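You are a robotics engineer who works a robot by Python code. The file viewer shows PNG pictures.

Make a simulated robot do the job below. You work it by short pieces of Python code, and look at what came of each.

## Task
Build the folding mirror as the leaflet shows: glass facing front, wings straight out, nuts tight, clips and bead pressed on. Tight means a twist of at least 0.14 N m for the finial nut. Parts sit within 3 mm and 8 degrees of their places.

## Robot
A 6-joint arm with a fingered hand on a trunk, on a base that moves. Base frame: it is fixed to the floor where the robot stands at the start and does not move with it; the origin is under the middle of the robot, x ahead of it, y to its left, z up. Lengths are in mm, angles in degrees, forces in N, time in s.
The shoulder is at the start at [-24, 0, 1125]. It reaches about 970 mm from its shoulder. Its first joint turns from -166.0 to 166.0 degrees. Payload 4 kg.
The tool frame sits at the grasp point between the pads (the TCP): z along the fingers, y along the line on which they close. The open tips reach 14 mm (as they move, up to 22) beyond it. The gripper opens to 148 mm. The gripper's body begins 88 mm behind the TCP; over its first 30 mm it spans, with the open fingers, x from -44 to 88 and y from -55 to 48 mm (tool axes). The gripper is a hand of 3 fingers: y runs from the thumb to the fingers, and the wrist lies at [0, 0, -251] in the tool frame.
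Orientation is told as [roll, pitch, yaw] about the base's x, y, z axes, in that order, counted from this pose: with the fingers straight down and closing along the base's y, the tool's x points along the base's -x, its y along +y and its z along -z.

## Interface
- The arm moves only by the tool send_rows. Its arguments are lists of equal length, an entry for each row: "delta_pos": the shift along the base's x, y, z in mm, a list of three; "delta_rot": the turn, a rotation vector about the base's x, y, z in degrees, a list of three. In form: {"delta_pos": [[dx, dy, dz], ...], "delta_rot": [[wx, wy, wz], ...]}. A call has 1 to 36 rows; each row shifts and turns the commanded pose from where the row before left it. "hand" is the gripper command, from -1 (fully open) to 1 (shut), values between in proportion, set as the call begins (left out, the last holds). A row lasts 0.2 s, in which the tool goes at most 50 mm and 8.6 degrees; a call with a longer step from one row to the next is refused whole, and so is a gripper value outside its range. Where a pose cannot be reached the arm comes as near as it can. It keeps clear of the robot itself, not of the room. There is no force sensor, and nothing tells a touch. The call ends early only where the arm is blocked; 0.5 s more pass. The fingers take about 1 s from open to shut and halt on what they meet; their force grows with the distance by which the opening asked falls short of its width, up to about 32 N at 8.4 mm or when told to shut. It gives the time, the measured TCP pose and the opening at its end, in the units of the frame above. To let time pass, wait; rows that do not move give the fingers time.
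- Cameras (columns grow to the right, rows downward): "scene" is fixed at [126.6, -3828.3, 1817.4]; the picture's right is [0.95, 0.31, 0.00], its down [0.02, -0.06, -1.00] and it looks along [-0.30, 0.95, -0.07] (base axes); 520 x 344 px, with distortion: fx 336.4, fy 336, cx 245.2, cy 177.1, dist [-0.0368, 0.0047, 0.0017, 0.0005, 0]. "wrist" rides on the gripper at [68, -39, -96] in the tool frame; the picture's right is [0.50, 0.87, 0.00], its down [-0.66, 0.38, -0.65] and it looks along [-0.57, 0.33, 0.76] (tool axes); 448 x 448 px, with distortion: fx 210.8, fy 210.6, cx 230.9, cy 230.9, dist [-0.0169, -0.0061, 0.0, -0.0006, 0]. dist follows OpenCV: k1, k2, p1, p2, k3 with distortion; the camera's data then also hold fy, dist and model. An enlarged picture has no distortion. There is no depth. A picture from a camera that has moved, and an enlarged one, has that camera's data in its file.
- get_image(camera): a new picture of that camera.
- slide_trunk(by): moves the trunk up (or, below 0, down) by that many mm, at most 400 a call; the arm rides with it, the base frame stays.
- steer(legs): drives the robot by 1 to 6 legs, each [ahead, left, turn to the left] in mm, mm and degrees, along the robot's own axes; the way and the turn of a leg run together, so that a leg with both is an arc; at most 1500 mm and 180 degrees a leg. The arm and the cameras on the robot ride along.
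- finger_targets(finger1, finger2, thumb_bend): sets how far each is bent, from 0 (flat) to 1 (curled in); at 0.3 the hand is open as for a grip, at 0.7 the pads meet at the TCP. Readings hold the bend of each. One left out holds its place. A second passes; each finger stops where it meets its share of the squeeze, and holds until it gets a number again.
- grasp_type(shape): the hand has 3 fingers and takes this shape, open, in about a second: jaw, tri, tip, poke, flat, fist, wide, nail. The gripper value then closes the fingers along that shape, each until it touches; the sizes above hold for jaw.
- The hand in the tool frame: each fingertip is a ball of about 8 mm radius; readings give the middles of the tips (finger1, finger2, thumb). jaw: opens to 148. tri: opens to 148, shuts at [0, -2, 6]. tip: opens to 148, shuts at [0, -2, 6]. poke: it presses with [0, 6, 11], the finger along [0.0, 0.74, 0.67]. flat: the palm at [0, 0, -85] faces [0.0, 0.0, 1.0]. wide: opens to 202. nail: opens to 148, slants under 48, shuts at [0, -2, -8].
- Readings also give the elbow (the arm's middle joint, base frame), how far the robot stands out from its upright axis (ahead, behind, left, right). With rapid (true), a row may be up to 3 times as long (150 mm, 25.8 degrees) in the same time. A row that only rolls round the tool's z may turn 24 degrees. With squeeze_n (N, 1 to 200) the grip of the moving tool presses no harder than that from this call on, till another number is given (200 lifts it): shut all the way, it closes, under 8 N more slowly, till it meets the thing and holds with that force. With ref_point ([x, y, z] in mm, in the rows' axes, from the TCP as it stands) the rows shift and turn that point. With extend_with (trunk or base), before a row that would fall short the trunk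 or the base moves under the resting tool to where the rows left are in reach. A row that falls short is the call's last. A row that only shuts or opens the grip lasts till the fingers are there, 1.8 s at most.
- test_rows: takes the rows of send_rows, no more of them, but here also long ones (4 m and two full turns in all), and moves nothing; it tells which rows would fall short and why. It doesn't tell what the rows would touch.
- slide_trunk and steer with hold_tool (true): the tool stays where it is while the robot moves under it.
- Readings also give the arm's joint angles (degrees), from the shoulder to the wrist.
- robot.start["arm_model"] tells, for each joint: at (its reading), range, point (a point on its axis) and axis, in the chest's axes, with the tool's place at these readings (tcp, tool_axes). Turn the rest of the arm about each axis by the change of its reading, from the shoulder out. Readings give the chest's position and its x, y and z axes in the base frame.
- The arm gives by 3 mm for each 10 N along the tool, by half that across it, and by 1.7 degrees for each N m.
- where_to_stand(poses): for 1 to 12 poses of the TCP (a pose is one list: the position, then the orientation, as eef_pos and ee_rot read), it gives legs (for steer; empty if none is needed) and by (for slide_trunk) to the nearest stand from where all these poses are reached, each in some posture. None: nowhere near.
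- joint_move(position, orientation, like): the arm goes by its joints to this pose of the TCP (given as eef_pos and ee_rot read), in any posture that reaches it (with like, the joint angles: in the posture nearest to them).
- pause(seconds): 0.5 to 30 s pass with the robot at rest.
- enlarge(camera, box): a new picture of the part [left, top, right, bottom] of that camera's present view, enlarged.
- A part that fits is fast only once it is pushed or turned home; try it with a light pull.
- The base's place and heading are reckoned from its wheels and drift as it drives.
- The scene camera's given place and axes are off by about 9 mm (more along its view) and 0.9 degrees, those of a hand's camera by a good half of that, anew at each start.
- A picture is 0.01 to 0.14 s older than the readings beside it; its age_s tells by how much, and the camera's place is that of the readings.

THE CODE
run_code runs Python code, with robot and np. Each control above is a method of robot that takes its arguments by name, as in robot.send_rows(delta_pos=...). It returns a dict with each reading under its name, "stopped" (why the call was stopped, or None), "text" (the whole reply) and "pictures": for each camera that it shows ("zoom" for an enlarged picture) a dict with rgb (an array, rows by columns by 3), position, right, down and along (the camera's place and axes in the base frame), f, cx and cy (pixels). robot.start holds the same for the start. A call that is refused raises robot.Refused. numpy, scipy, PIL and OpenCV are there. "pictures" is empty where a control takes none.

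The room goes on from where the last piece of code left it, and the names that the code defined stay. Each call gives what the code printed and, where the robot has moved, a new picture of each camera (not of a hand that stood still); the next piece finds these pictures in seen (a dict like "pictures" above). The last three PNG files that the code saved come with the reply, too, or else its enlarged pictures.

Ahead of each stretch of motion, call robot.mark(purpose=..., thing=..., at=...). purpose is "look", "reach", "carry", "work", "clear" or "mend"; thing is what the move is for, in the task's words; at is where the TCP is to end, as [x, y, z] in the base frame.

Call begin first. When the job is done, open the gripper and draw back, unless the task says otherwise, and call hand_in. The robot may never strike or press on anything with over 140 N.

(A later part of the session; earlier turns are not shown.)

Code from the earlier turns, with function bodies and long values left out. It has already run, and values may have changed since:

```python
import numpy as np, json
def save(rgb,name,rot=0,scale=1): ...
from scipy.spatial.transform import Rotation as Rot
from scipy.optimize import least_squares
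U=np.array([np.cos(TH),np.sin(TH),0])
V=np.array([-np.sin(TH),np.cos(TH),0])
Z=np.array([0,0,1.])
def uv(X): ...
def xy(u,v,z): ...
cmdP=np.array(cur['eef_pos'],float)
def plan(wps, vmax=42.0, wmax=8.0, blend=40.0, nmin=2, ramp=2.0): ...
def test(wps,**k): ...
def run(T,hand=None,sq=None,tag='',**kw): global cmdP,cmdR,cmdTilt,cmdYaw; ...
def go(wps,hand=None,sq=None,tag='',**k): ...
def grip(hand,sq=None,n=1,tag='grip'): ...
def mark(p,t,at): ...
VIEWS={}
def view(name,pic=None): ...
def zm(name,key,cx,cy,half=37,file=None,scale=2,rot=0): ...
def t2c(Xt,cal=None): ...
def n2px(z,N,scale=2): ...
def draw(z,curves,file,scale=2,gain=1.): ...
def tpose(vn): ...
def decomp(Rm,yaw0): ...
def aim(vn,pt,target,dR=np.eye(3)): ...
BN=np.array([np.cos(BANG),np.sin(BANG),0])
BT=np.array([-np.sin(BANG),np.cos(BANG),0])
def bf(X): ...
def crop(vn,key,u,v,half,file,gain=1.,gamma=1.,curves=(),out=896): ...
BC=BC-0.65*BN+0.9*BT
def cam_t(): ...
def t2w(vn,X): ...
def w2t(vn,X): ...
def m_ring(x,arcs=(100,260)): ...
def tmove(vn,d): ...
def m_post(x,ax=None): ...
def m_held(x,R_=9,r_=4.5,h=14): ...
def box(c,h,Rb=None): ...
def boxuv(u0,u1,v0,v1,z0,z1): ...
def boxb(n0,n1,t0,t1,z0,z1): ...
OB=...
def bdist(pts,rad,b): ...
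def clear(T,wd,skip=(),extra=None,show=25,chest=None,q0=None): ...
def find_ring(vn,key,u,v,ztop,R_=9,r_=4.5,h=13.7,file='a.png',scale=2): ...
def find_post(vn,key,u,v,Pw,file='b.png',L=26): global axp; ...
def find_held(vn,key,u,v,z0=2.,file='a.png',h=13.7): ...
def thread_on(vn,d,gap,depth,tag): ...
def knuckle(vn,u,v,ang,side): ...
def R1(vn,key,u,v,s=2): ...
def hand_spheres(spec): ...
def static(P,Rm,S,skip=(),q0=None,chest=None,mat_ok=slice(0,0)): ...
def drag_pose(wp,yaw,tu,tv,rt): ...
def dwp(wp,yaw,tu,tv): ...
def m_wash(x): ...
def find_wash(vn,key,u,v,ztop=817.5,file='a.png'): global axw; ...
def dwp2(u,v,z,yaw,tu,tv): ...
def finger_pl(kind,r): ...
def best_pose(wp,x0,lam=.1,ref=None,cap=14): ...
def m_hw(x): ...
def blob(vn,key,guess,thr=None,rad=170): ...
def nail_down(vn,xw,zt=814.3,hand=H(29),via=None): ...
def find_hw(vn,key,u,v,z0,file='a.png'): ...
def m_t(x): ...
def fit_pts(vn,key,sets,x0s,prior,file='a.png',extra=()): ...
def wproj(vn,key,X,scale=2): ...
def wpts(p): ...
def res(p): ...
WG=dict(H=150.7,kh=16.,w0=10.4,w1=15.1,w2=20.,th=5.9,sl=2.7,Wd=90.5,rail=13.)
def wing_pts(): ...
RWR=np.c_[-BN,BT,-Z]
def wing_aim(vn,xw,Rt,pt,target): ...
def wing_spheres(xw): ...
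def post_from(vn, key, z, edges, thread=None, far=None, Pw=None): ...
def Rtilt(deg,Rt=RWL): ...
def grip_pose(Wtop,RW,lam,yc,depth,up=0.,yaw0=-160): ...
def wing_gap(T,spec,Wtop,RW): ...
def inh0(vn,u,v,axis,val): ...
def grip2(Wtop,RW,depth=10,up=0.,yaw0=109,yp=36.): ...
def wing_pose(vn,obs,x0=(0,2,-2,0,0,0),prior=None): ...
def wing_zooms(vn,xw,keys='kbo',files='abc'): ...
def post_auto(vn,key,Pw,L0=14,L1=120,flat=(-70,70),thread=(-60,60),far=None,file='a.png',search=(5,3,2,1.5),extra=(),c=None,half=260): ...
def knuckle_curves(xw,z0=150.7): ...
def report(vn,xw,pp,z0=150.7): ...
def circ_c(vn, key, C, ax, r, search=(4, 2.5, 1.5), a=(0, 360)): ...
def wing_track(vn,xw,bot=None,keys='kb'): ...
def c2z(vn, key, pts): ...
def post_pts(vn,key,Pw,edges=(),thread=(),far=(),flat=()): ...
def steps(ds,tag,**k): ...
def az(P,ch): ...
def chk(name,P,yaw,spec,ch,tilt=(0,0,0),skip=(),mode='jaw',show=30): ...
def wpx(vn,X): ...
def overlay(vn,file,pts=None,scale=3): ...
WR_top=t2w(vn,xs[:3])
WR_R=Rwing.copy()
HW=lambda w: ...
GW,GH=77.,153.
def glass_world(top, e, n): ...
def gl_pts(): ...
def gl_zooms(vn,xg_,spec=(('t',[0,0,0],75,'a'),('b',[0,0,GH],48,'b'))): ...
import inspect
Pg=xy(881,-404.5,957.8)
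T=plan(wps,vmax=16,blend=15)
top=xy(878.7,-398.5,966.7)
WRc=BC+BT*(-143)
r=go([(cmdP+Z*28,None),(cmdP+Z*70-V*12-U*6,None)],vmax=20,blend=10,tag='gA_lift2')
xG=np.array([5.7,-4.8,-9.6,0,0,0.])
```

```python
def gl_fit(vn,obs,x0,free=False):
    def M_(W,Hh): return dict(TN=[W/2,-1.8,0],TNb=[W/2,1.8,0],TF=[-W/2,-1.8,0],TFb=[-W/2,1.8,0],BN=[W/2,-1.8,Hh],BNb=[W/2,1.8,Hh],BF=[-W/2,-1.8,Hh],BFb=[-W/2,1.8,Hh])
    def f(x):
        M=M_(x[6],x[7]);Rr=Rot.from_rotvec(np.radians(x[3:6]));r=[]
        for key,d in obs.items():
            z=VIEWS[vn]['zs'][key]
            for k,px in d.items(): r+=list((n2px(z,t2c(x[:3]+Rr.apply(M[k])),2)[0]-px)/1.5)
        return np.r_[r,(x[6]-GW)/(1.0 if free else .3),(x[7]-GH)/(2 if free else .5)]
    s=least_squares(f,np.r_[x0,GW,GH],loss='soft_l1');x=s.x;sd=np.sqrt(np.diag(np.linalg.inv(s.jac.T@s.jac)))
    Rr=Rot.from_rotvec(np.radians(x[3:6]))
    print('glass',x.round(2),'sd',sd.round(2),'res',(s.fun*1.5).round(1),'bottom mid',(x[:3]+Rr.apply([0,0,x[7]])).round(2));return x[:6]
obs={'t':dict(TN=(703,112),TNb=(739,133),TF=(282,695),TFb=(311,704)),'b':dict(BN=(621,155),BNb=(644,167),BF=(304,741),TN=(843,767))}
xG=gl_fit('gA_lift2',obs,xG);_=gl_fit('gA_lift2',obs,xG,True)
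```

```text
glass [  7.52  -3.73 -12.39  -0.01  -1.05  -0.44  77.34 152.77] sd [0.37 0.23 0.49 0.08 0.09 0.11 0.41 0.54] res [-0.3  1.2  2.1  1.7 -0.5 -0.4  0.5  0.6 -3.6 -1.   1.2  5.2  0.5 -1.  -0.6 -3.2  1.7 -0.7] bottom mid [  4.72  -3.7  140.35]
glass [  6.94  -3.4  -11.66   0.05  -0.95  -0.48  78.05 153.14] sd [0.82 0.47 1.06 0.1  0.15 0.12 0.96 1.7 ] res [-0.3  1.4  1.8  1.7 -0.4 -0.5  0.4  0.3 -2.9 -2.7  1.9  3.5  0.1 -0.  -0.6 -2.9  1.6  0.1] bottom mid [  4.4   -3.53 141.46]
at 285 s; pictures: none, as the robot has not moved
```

```python
GW=77.6
xG=np.array([7.2,-3.6,-12.0,0.02,-1.0,-0.46])
def gl_spheres(xg):
    Rr=Rot.from_rotvec(np.radians(xg[3:]))
    return np.array([np.r_[xg[:3]+Rr.apply([a,0,b]),2] for a in np.linspace(-GW/2+2,GW/2-2,6) for b in np.linspace(2,GH-2,9)])
def gl_goal(xg,Rw,bottom,yaw0,lean=0.):
    # Rw: wanted axes of the glass (x along the width, y normal, z down); bottom: world place of the bottom edge's middle
    Rg=Rot.from_rotvec(np.radians(xg[3:])).as_matrix();Rw=Rw@Rot.from_rotvec([0,np.radians(lean),0]).as_matrix()
    Rt=Rw@Rg.T;P=bottom-Rt@(xg[:3]+Rg@[0,0,GH]);y,t=decomp(Rt,yaw0);return P,y,t
print(WR_R,uv(WR_top),np.degrees(Rot.from_matrix(WR_R@RWR.T).as_rotvec()))
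RgR=np.array([-WR_R[:,1],np.cross(WR_R[:,2],-WR_R[:,1]),WR_R[:,2]]).T
SR=WR_top+WR_R@[0,-55.25,0];print(uv(SR),bf(SR),RgR)
w=gl_goal(xG,RgR,SR+Z*16,-250);print(uv(w[0]),w[1:])
OB.pop('gA',None)
wps=[(xy(820,-438,1130),-120,np.zeros(3)),(xy(690,-452,1175),-200,w[2]),w]
T=plan(wps,vmax=40,wmax=8,blend=80)
clear(T,6,extra=gl_spheres(xG),show=45)
test(wps,vmax=40,wmax=8,blend=80)
```

```text
[[-0.94 -0.35 -0.  ]
 [-0.35  0.94  0.  ]
 [-0.    0.   -1.  ]] [ 607.29 -402.   1001.58] [0.27 0.03 1.08]
[ 600.87 -456.88 1001.32] [   2.6  -144.11 1001.32] [[ 0.35 -0.94 -0.  ]
 [-0.94 -0.35  0.  ]
 [-0.   -0.   -1.  ]]
[ 597.94 -450.12 1158.23] (np.float64(-250.1346351660905), array([-0.68, -0.29, -0.  ]))
clearance {'postR': (12.7, 24.5, 'held'), 'wR_out': (14.2, 26.0, 'held'), 'wR_in': (14.5, 26.0, 'held'), 'leaflet': (21.7, 0.0, 'finger'), 'frame': (30.6, 24.5, 'held'), 'glass': (34.7, 24.5, 'held')} rows 26 | q min [ 34.   3.   0.  73.   5.  66. -35.] max [ 61.  35.   0. 103.   7.  75. 125.]
26 rows: every row is in reach
fingertips at the last pose, as now bent (base frame): [[736.0, -136.0, 1152.0], [733.0, -127.0, 1151.0], [747.0, -126.0, 1151.0]]
at 285 s; pictures: scene, wrist
```

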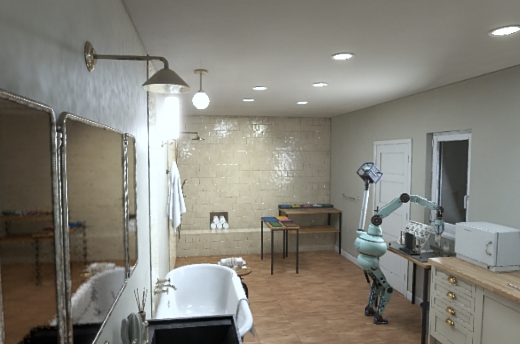

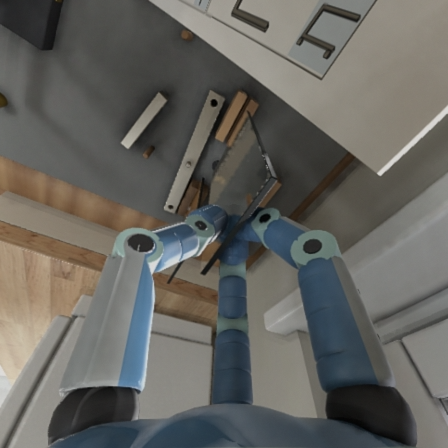

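```python
w=gl_goal(xG,RgR,SR+Z*16,-250,lean=1.5);print(uv(w[0]),w[1:])
wps=[(xy(820,-438,1130),-120,np.zeros(3)),(xy(690,-452,1175),-200,w[2]),w]
T=plan(wps,vmax=40,wmax=8,blend=80)
mark('carry','wing glass',w[0])
r=run(T,tag='gA_hov')
print(r['fingertips'])
vn='gA_h';view(vn)['sp']=(1.5,.2)
def wing_world(top,Rw):
    return {k:top+Rw@p for k,p in wing_pts().items()}
WW=wing_world(WR_top,WR_R)
for k,f,h in (('top','a',22),('olP','b',22)):
    n=wpx(vn,WW[k] if k!='top' else (WW['top']+WW['lipP'])/2)[0][0];print(n);zm(vn,k,n[0],n[1],h,f+'.png')
n=t2c(xG[:3])[0]*VIEWS[vn]['pic']['f']+[230.9,230.9];zm(vn,'t',n[0],n[1],75,'c.png')
```

```text
[ 598.37 -446.46 1158.01] (np.float64(-250.13573035106663), array([-2.09, -0.81, -0.  ]))
gA_hov t 290.5 pos [736.5, -124.7, 1156.5] uv [ 599.61 -445.47 1156.5 ] rot [0.1, 2.3, 109.5] w 6.0 j [59.8, 2.1, 0.0, 104.5, 5.4, 67.8, 126.9] stop None
   err(meas-cmd) uv [ 1.24  0.98 -1.51] rot [-0.11  0.12 -0.37] chest [338.2, 60.7, 1130.3]
[[5.8, 3.7, 3.8], [-3.7, 4.5, 5.0], [0.6, -10.7, 5.2]]
[214.67 174.79]
[249.78 114.61]
at 291 s; pictures: scene, wrist, a.png, b.png, c.png
```

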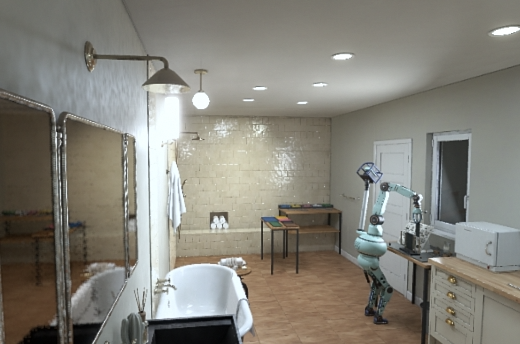

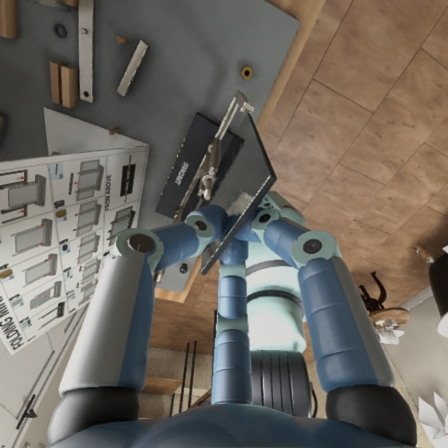

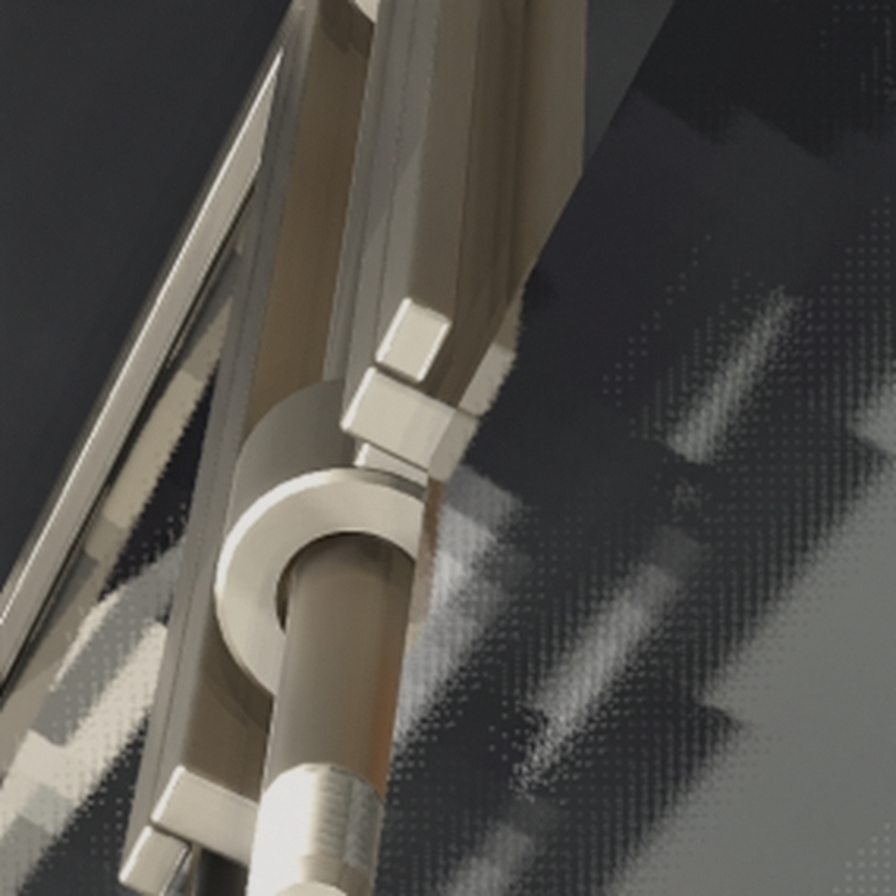

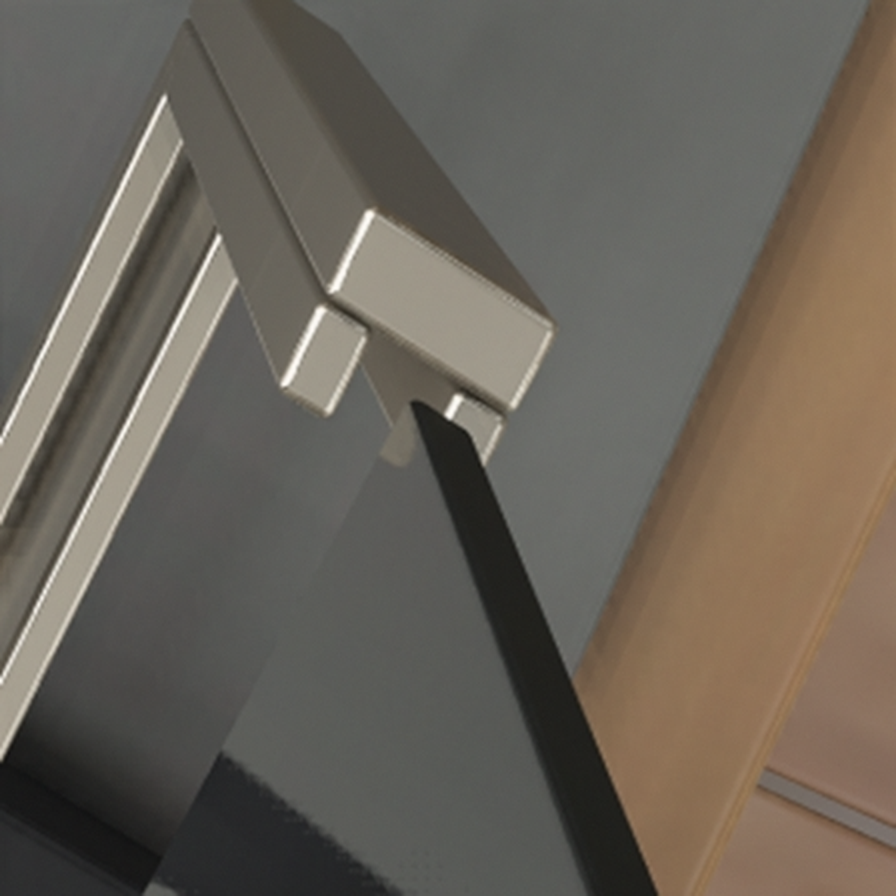

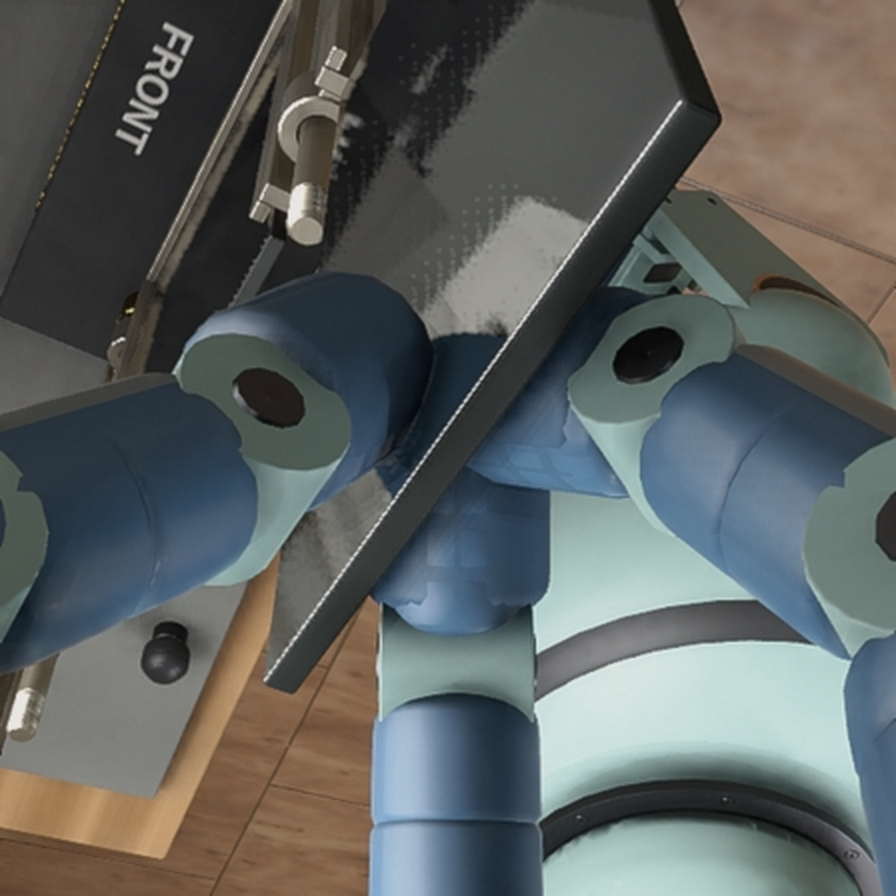

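```python
print(WG)
def wpts2():
    g=WG;th=g['th'];sl=g['sl'];Wb=g['Wd']+g['w2']-g['w0'];Wi=g['Wd']+g['w2']-g['w1'];M=wing_pts();P=lambda s,m,d=0:np.array([m,-s,d],float)
    for sg,n in ((1,'P'),(-1,'M')):
        M['oi'+n]=P(Wi,sg*th);M['ol'+n+'i']=P(g['Wd'],sg*sl);M['oi'+n+'i']=P(Wi,sg*sl);M['w1'+n+'i']=P(g['w1'],sg*sl);M['o'+n+'i']=P(g['Wd'],sg*sl,g['H']-g['rail'])
    return M
def wing_fit(vn,obs,top0,Rw0,sp=(2,2,1.),sr=(.4,.4,3)):
    M=wpts2()
    def f(x):
        Rw=Rot.from_rotvec(np.radians(x[3:])).as_matrix()@Rw0;r=[]
        for key,d in obs.items():
            for k,px in d.items(): r+=list((wproj(vn,key,top0+x[:3]+Rw@M[k])[0]-px)/3.)
        return np.r_[r,x[:3]/sp,x[3:]/sr]
    s=least_squares(f,np.zeros(6),loss='soft_l1');x=s.x;sd=np.sqrt(np.diag(np.linalg.inv(s.jac.T@s.jac)))
    print('wing shift (n,t,z)',np.round([x[:3]@BN,x[:3]@BT,x[2]],2),'rot',x[3:].round(2),'sd',sd.round(2),'res',(s.fun[:-6]*3).round(0))
    return top0+x[:3],Rot.from_rotvec(np.radians(x[3:])).as_matrix()@Rw0
def gl_rel(vn,xg,top,Rw):
    # the glass's corners in the wing's frame: (m across, s from the post, depth under the top)
    Rr=Rot.from_rotvec(np.radians(xg[3:]));o={}
    for k,p in dict(Bx=[GW/2,0,GH],B_x=[-GW/2,0,GH],Tx=[GW/2,0,0],T_x=[-GW/2,0,0]).items():
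        q=Rw.T@(t2w(vn,xg[:3]+Rr.apply(p))-top);o[k]=np.round([q[0],-q[1],q[2]],2)
    print(o);return o
obsW={'top':dict(lipM=(410,298),lipMi=(452,315),webM=(341,427),w1M=(372,364),lipP=(518,351),w1P=(479,418)),
 'olP':dict(obM=(371,207),obP=(556,323),oiM=(326,295),oiP=(511,413),olM=(280,388),olMi=(329,418),oM=(165,96))}
tp,Rw=wing_fit('gA_h',obsW,WR_top,WR_R)
obs={'t':dict(TN=(683,100),TNb=(721,120),TF=(263,683),TFb=(292,694)),'olP':dict(BN=(411,401),BNb=(468,430)),'top':dict(BF=(429,497))}
xG2=gl_fit('gA_h',obs,xG)
o=gl_rel('gA_h',xG2,tp,Rw)
```

```text
{'H': 150.7, 'kh': 16.0, 'w0': 10.4, 'w1': 15.1, 'w2': 20.0, 'th': 5.9, 'sl': 2.7, 'Wd': 90.5, 'rail': 13.0}
wing shift (n,t,z) [-0.82  1.65 -0.22] rot [-0.03  0.09 -0.2 ] sd [0.15 0.09 0.5  0.1  0.1  0.11] res [-4. -6.  1.  1. -2. -4. -1. -4. 58. 29. 61. 28.  0. -3.  2.  5. -1. -1. -0.  2. -2. -2. -0.  0. -1. -0.]
glass [  4.42  -1.92  -8.6   -0.26  -0.99  -1.07  81.27 152.51] sd [0.68 0.49 1.02 0.1  0.08 0.15 0.73 0.83] res [-1.  -0.9 -1.8 -0.6  3.4  3.2  3.2  1.6 -0.2 -0.6  2.2  8.3 -1.9 -3.1 18.4 -1.5] bottom mid [  1.8   -1.21 143.88]
{'Bx': array([  0.48,  92.68, -12.66]), 'B_x': array([  1.09,  15.12, -10.38]), 'Tx': array([  -0.36,   88.17, -165.59]), 'T_x': array([   0.25,   10.61, -163.31])}
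at 291 s; pictures: none, as the robot has not moved
```

```python
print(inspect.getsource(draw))
del obsW['top']['lipP'],obsW['top']['w1P']
tp,Rw=wing_fit('gA_h',obsW,WR_top,WR_R)
obs={'t':dict(TN=(683,100),TNb=(721,120),TF=(263,683),TFb=(292,694)),'olP':dict(BN=(411,401),BNb=(468,430))}
xG2=gl_fit('gA_h',obs,xG)
o=gl_rel('gA_h',xG2,tp,Rw)
def gl_curves(xg):
    Rr=Rot.from_rotvec(np.radians(xg[3:]));g=gl_pts();c=[]
    for a,b in (('TN','BN'),('BN','BF'),('BF','TF'),('TF','TN'),('BN','BNb'),('BNb','TNb')):
        c.append(t2c(xg[:3]+Rr.apply(np.linspace(g[a],g[b],20))))
    return c
crop('gA_h','top',440,420,200,'a.png',gamma=.8)
crop('gA_h','top',440,420,200,'b.png',gamma=.8,curves=gl_curves(xG2))
```

```text
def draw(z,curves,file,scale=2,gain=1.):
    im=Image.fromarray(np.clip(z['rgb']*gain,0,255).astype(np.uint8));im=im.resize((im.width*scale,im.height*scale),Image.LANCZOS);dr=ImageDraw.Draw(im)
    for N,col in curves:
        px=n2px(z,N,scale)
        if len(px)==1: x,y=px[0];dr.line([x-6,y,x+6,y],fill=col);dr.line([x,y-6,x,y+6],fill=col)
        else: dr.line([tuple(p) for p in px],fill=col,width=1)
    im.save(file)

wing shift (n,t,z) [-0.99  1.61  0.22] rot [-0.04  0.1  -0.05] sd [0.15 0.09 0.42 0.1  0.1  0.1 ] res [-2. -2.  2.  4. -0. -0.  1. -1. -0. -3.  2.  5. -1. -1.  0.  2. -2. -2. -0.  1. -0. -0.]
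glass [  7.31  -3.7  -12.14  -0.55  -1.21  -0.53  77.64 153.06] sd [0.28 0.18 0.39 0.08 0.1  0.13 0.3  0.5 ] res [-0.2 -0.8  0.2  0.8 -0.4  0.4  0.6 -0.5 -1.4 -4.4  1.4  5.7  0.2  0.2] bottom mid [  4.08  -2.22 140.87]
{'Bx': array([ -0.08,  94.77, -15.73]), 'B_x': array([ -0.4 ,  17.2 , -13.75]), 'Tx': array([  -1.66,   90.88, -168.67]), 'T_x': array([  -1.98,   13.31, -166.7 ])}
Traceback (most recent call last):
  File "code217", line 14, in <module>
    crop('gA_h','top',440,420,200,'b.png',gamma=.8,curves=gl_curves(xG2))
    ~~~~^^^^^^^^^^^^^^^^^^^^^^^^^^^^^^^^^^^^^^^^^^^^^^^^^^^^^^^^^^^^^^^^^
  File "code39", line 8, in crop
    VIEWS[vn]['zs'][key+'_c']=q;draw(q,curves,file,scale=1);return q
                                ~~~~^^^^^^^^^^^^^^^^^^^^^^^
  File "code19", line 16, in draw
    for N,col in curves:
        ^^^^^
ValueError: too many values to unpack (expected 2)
at 291 s; pictures: a.png
```

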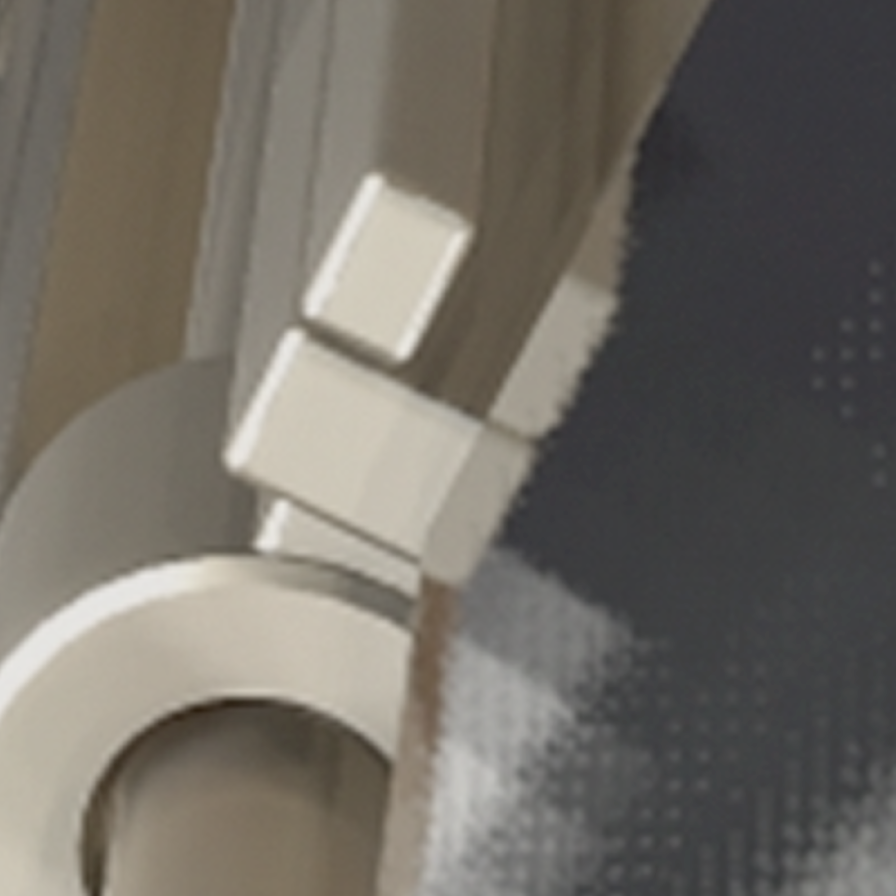

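```python
obs['top']=dict(BF=c2z('gA_h','top',[(424,530)])[0])
xG2=gl_fit('gA_h',obs,xG)
o=gl_rel('gA_h',xG2,tp,Rw)
crop('gA_h','top',440,420,200,'a.png',gamma=.8,curves=[(c,'red') for c in gl_curves(xG2)])
crop('gA_h','olP',420,380,200,'b.png',gamma=.7,curves=[(c,'red') for c in gl_curves(xG2)])
```

```text
glass [  7.06  -3.57 -11.83  -0.5   -1.22  -0.48  77.96 152.73] sd [0.32 0.21 0.45 0.06 0.07 0.09 0.35 0.54] res [ 0.2 -0.7  0.4  0.8 -0.8  0.4  0.1 -0.5 -2.  -2.4  0.8  7.7  0.6 -0.3  1.8 -0.8] bottom mid [  3.83  -2.23 140.87]
{'Bx': array([ -0.06,  94.53, -15.4 ]), 'B_x': array([ -0.45,  16.96, -13.43]), 'Tx': array([  -1.5 ,   90.65, -168.35]), 'T_x': array([  -1.88,   13.07, -166.37])}
at 291 s; pictures: a.png, b.png
```

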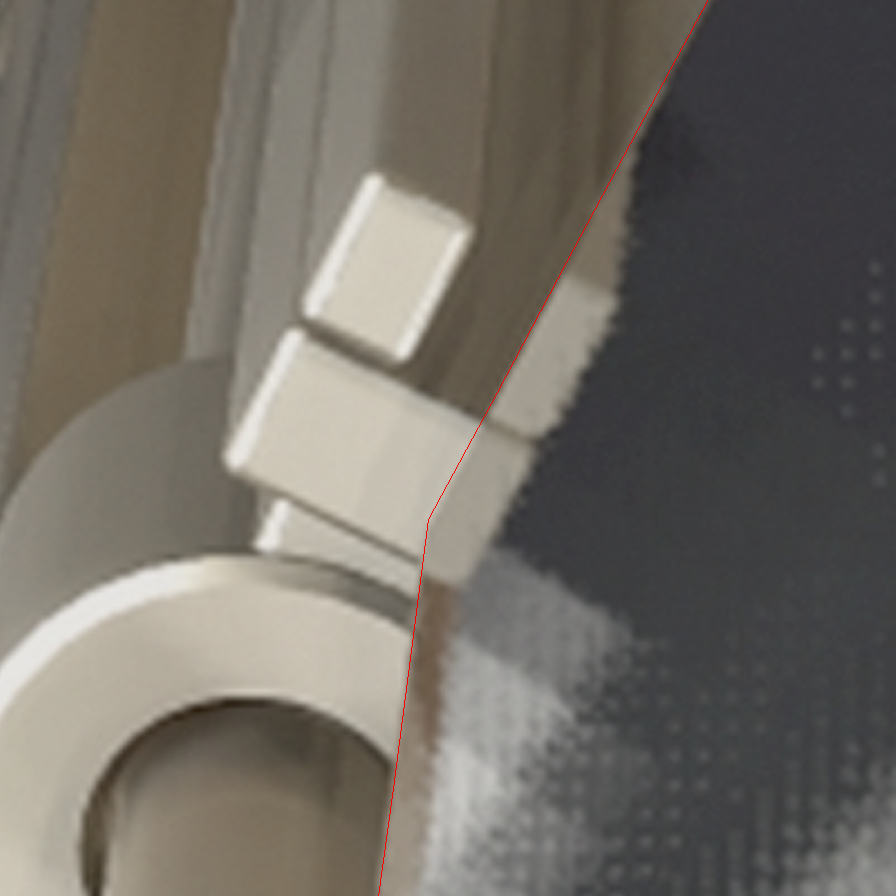

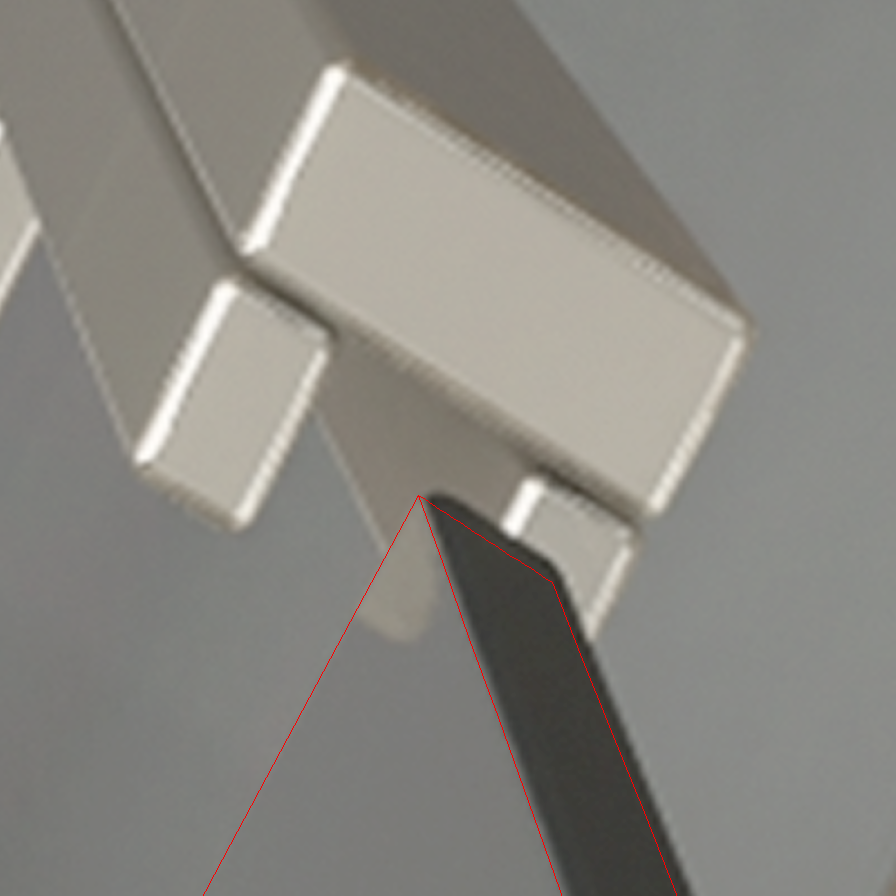

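```python
GW=78.
def gl_aim(vn,xg,top,Rw,depth,lean,sgn=1,s=55.25,m=0.):
    # sgn=+1: the glass's +x points outward
    ex=-Rw[:,1]*sgn;Rg_w=np.array([ex,np.cross(Rw[:,2],ex),Rw[:,2]]).T@Rot.from_rotvec([0,np.radians(lean),0]).as_matrix()
    Rg=Rot.from_rotvec(np.radians(xg[3:])).as_matrix();Rm,_=tpose(vn);dR=Rg_w@(Rm@Rg).T
    print('dR',np.degrees(Rot.from_matrix(dR).as_rotvec()).round(2))
    return aim(vn,xg[:3]+Rg@[0,0,GH],top+Rw@[m,-s,depth],dR)
xG=xG2;WR_top2,WR_R2=tp,Rw
w=gl_aim('gA_h',xG,tp,Rw,-4.2,1.5);print(uv(w[0]-cmdP),w[1:])
r=go([w],vmax=6,tag='gA_near')
def gl_look(vn,top,Rw,xg,h=16):
    view(vn)['sp']=(1.5,.2);WW={k:top+Rw@p for k,p in wpts2().items()}
    for k,f,X in (('top','a',(WW['w1M']+WW['w1P'])/2),('olP','b',(WW['oiM']+WW['oiP'])/2)):
        n=wpx(vn,X)[0][0];zm(vn,k,n[0],n[1],h,f+'.png')
    n=t2c(xg[:3])[0]*VIEWS[vn]['pic']['f']+[230.9,230.9];zm(vn,'t',n[0],n[1],75,'c.png')
gl_look('gA_n',tp,Rw,xG)
```

```text
dR [ 0.14 -0.51  0.3 ]
[ -1.53   0.82 -10.24] (np.float64(-249.8503197437665), array([-1.94, -1.33, -0.  ]))
gA_near t 291.6 pos [735.1, -125.2, 1146.7] uv [ 598.14 -445.28 1146.7 ] rot [-0.3, 2.3, 110.1] w 6.0 j [60.1, 2.1, 0.0, 106.3, 6.0, 65.8, 125.7] stop None
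   err(meas-cmd) uv [ 1.3   0.35 -1.07] rot [-0.12  0.26 -0.05] chest [338.1, 60.7, 1130.3]
at 292 s; pictures: scene, wrist, a.png, b.png, c.png
```

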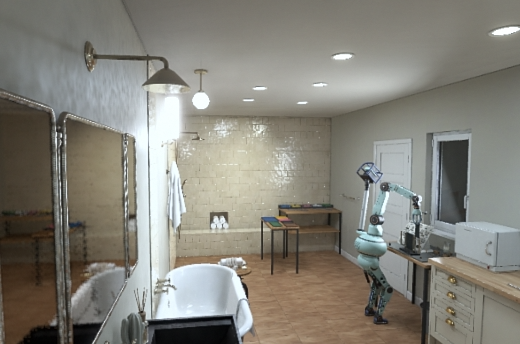

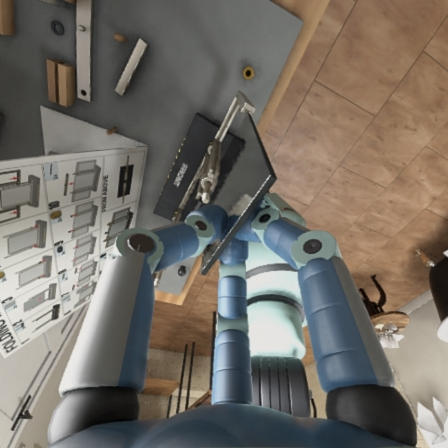

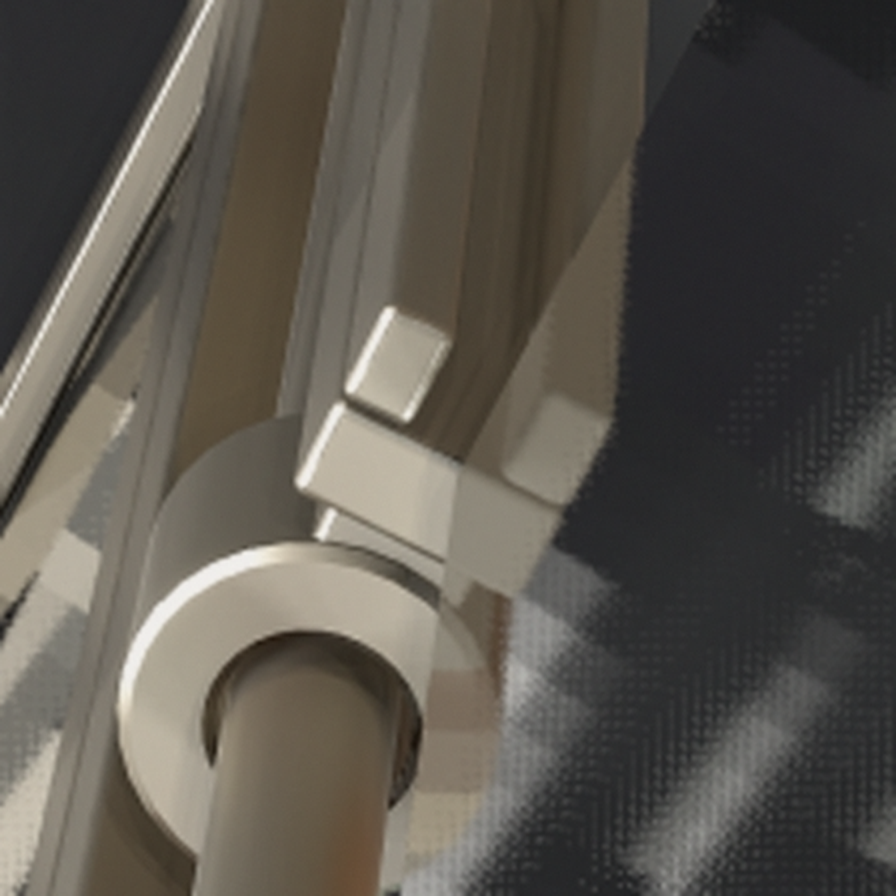

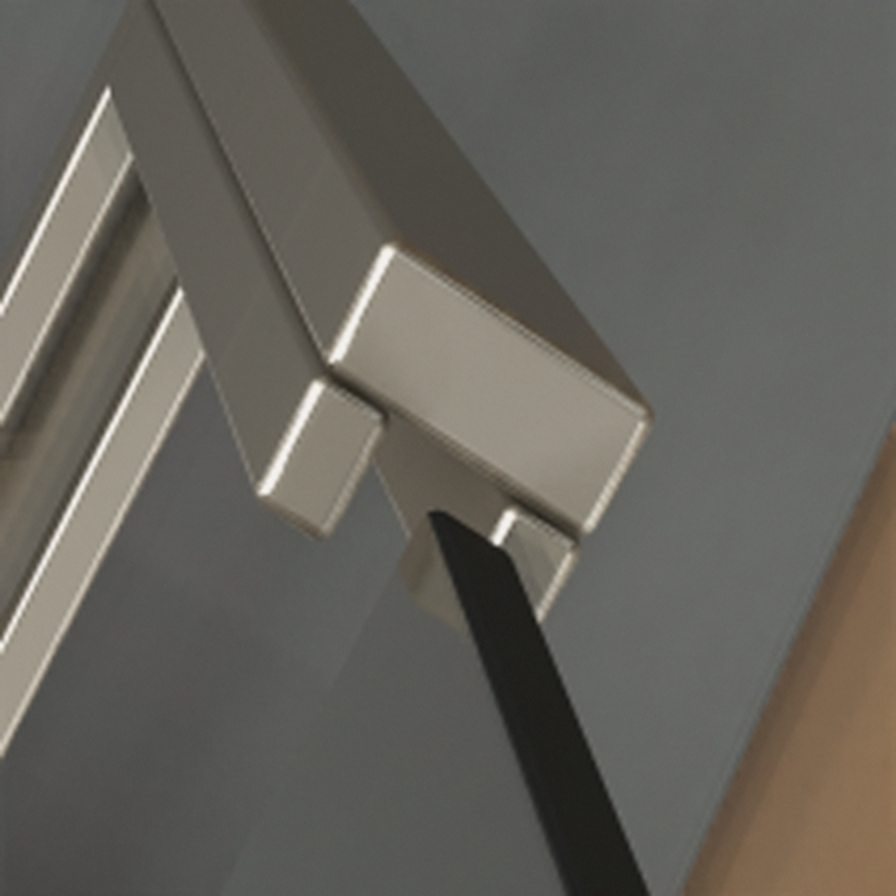

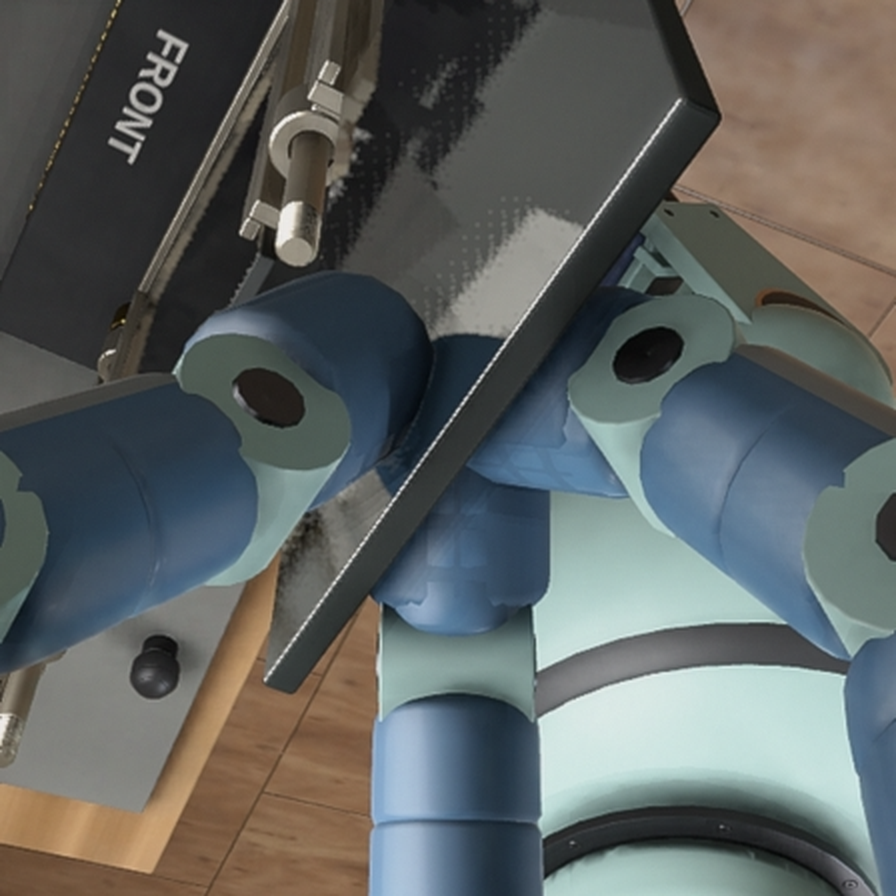

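```python
obsW={'top':dict(lipM=(389,305),lipMi=(453,336),webM=(294,488),w1M=(341,399)),
 'olP':dict(obM=(388,239),obP=(656,415),oiM=(326,369),oiP=(585,540),olM=(255,494),olMi=(323,542),oM=(108,88))}
tp,Rw=wing_fit('gA_n',obsW,WR_top2,WR_R2,sp=(1,1,.3),sr=(.2,.2,.5))
obs={'t':dict(TN=(683,100),TNb=(721,120),TF=(263,683),TFb=(292,694)),'olP':dict(BN=(426,509),BNb=(510,555)),'top':dict(BF=(458,466))}
xG2=gl_fit('gA_n',obs,xG)
o=gl_rel('gA_n',xG2,tp,Rw)
```

```text
wing shift (n,t,z) [-0.16  0.07 -0.08] rot [0.01 0.01 0.11] sd [0.09 0.05 0.21 0.07 0.06 0.06] res [-0. -0.  1.  3. -0. -1. -1. -0.  1. -2. -1.  2. -4. -4.  1.  1. -1.  1.  3.  0. -0.  0.]
glass [  6.98  -3.48 -11.67  -0.66  -1.32  -0.5   77.95 153.08] sd [0.24 0.16 0.34 0.05 0.06 0.07 0.23 0.42] res [-0.2 -0.8 -0.1  0.7 -0.2  0.4  0.6 -0.4  1.2 -4.2 -1.1  3.2 -0.1  0.1 -0.2  0.2] bottom mid [  3.45  -1.7  141.37]
{'Bx': array([ 1.11, 93.84, -4.48]), 'B_x': array([ 1.47, 15.86, -2.71]), 'Tx': array([   0.46,   90.37, -157.44]), 'T_x': array([   0.83,   12.39, -155.67])}
at 292 s; pictures: none, as the robot has not moved
```

```python
xG=xG2;WR_top2,WR_R2=tp,Rw
d=BN*1.3-BT*0.4
r=steps([d*.8-Z*.8,d-Z*1.8],'gA_n2')
gl_look('gA_n2',tp,Rw,xG)
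```

```text
gA_n2 t 292.3 pos [734.6, -126.2, 1143.4] uv [ 597.24 -445.95 1143.4 ] rot [-0.3, 2.4, 110.2] w 6.0 j [59.9, 2.3, 0.0, 106.5, 5.9, 65.4, 125.8] stop None
   err(meas-cmd) uv [-0.83  0.26 -2.57] rot [-0.21  0.23  0.05] chest [338.1, 60.7, 1130.3]
at 292 s; pictures: scene, wrist, a.png, b.png, c.png
```

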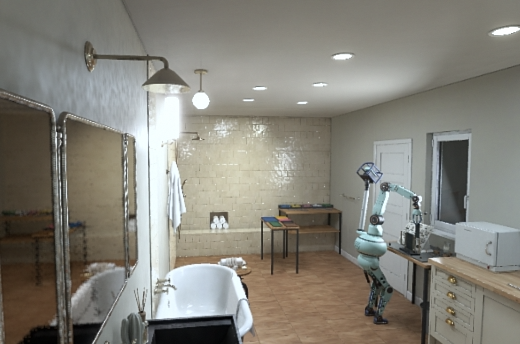

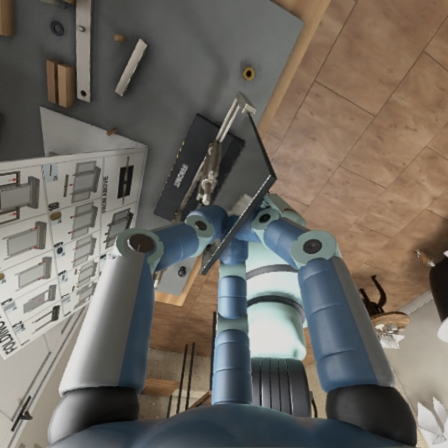

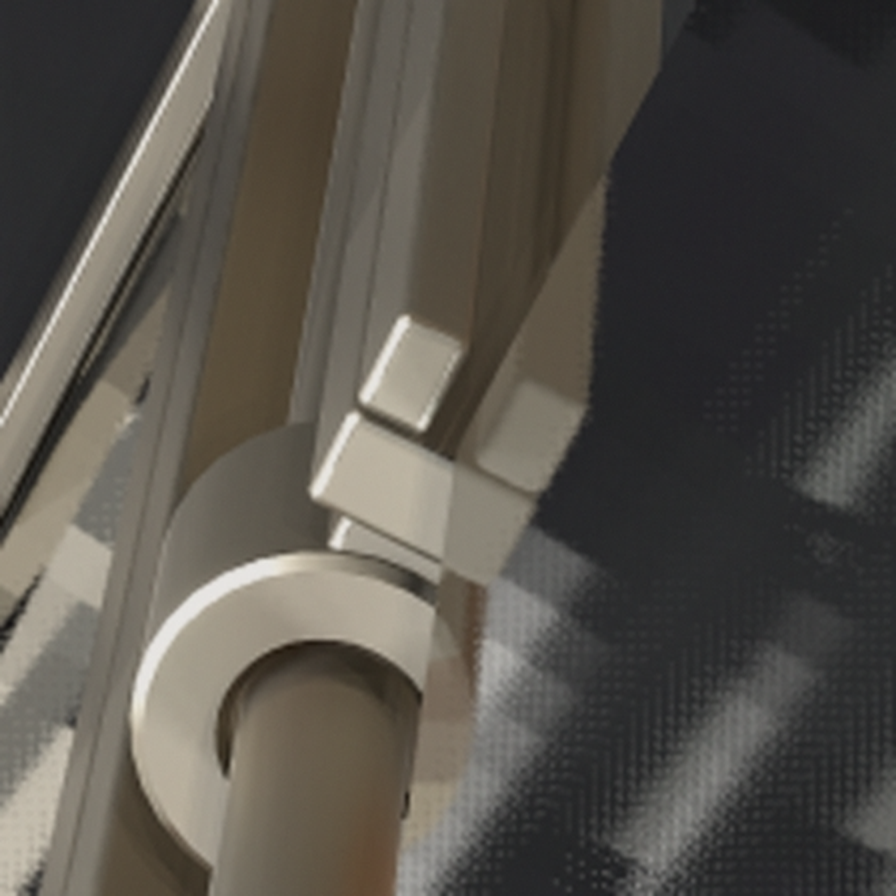

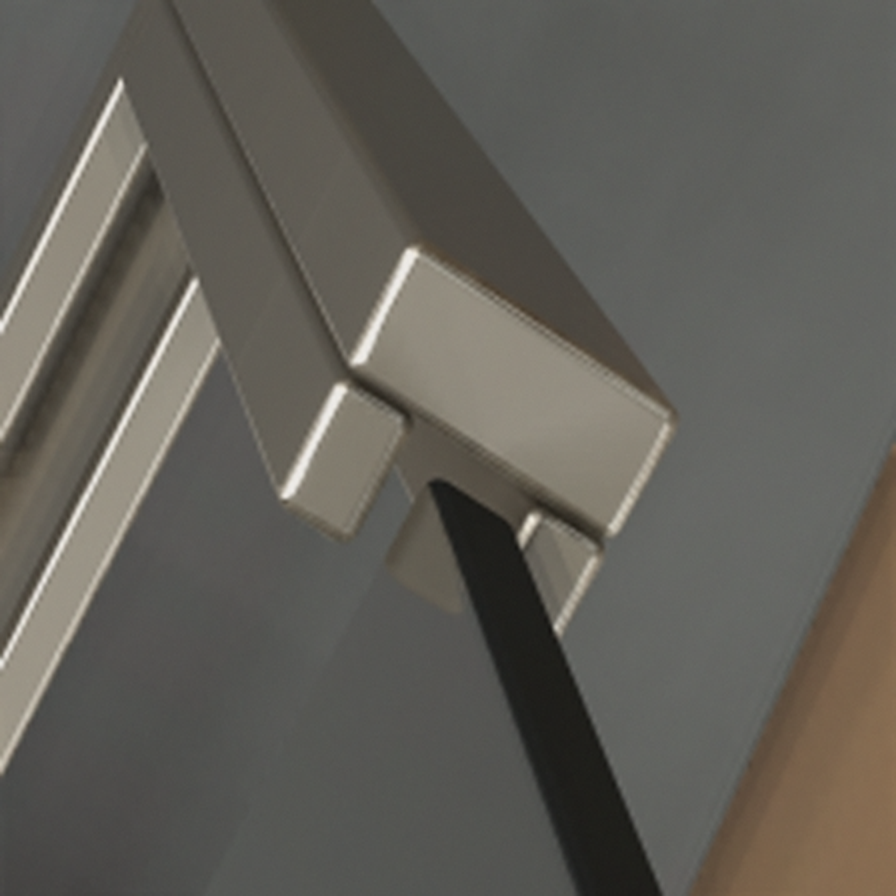

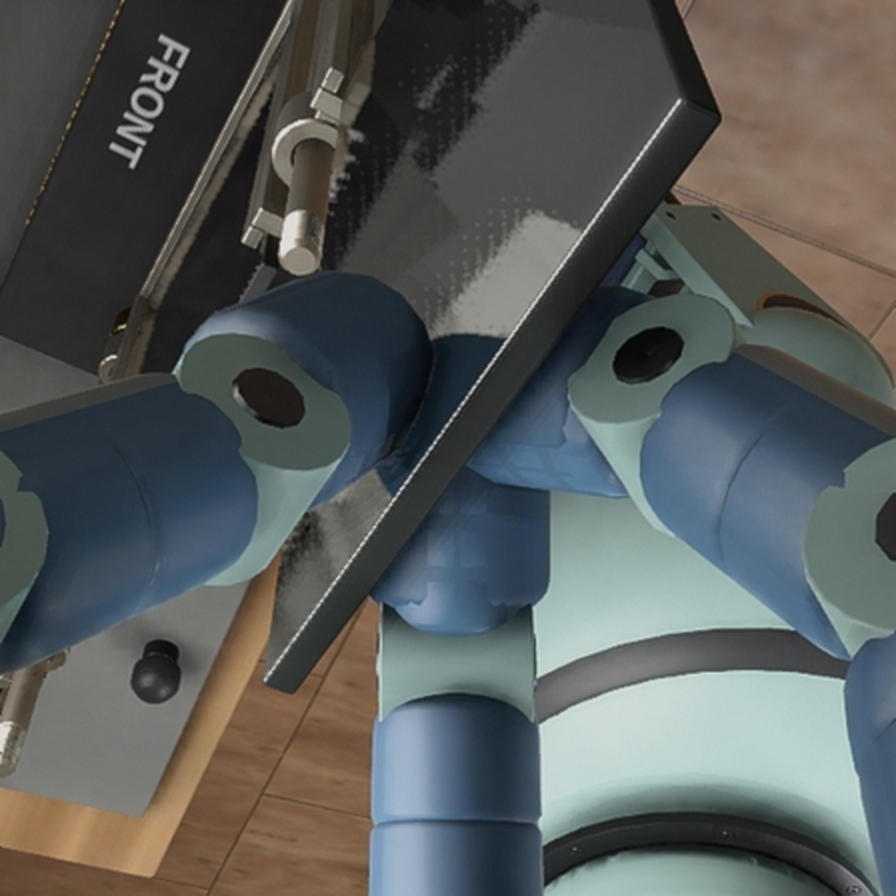

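```python
obsW={'top':dict(lipM=(404,313),lipMi=(467,345),webM=(309,497),w1M=(355,408)),
 'olP':dict(obM=(412,242),obP=(680,420),oiM=(348,372),oiP=(608,543),olM=(277,498),olMi=(346,545),oM=(121,80))}
tp,Rw=wing_fit('gA_n2',obsW,WR_top2,WR_R2,sp=(1,1,.3),sr=(.2,.2,.5))
obs={'t':dict(TN=(683,100),TNb=(721,120),TF=(263,683),TFb=(292,694)),'olP':dict(BN=(428,478),BNb=(512,524)),'top':dict(BF=(454,458))}
xG2=gl_fit('gA_n2',obs,xG)
o=gl_rel('gA_n2',xG2,tp,Rw)
```

```text
wing shift (n,t,z) [-0.53 -0.45 -0.01] rot [-0.05  0.02  0.05] sd [0.09 0.05 0.21 0.07 0.06 0.06] res [-0.  0.  2.  2. -1. -2. -1. -1.  0. -2. -1.  1. -3. -3.  2.  2. -1.  1.  2.  1. -0.  0.]
glass [  6.28  -3.08 -10.85  -0.57  -1.23  -0.63  78.91 152.36] sd [0.49 0.3  0.67 0.05 0.06 0.06 0.54 0.96] res [-0.3 -1.  -0.4  0.2  0.2  1.4  0.8  0.3  1.2 -1.4 -1.   5.7 -0.1 -0.7  4.6 -1.9] bottom mid [  3.02  -1.54 141.46]
{'Bx': array([ 0.18, 93.72, -1.62]), 'B_x': array([ 0.73, 15.75,  0.3 ]), 'Tx': array([  -0.3 ,   89.93, -154.58]), 'T_x': array([   0.24,   11.96, -152.65])}
at 292 s; pictures: none, as the robot has not moved
```

```python
WR_top2,WR_R2=tp,Rw
d=BN*.4-BT*0.3
r=steps([d-Z*1.5,d-Z*4],'gA_in')
gl_look('gA_in',tp,Rw,xG)
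```

```text
gA_in t 293.0 pos [736.2, -126.8, 1138.9] uv [ 598.39 -447.21 1138.9 ] rot [-0.3, 2.4, 110.2] w 6.0 j [59.8, 2.6, 0.0, 106.7, 5.9, 64.9, 126.0] stop None
   err(meas-cmd) uv [-0.04 -0.65 -3.07] rot [-0.21  0.23  0.05] chest [338.1, 60.7, 1130.3]
at 293 s; pictures: scene, wrist, a.png, b.png, c.png
```

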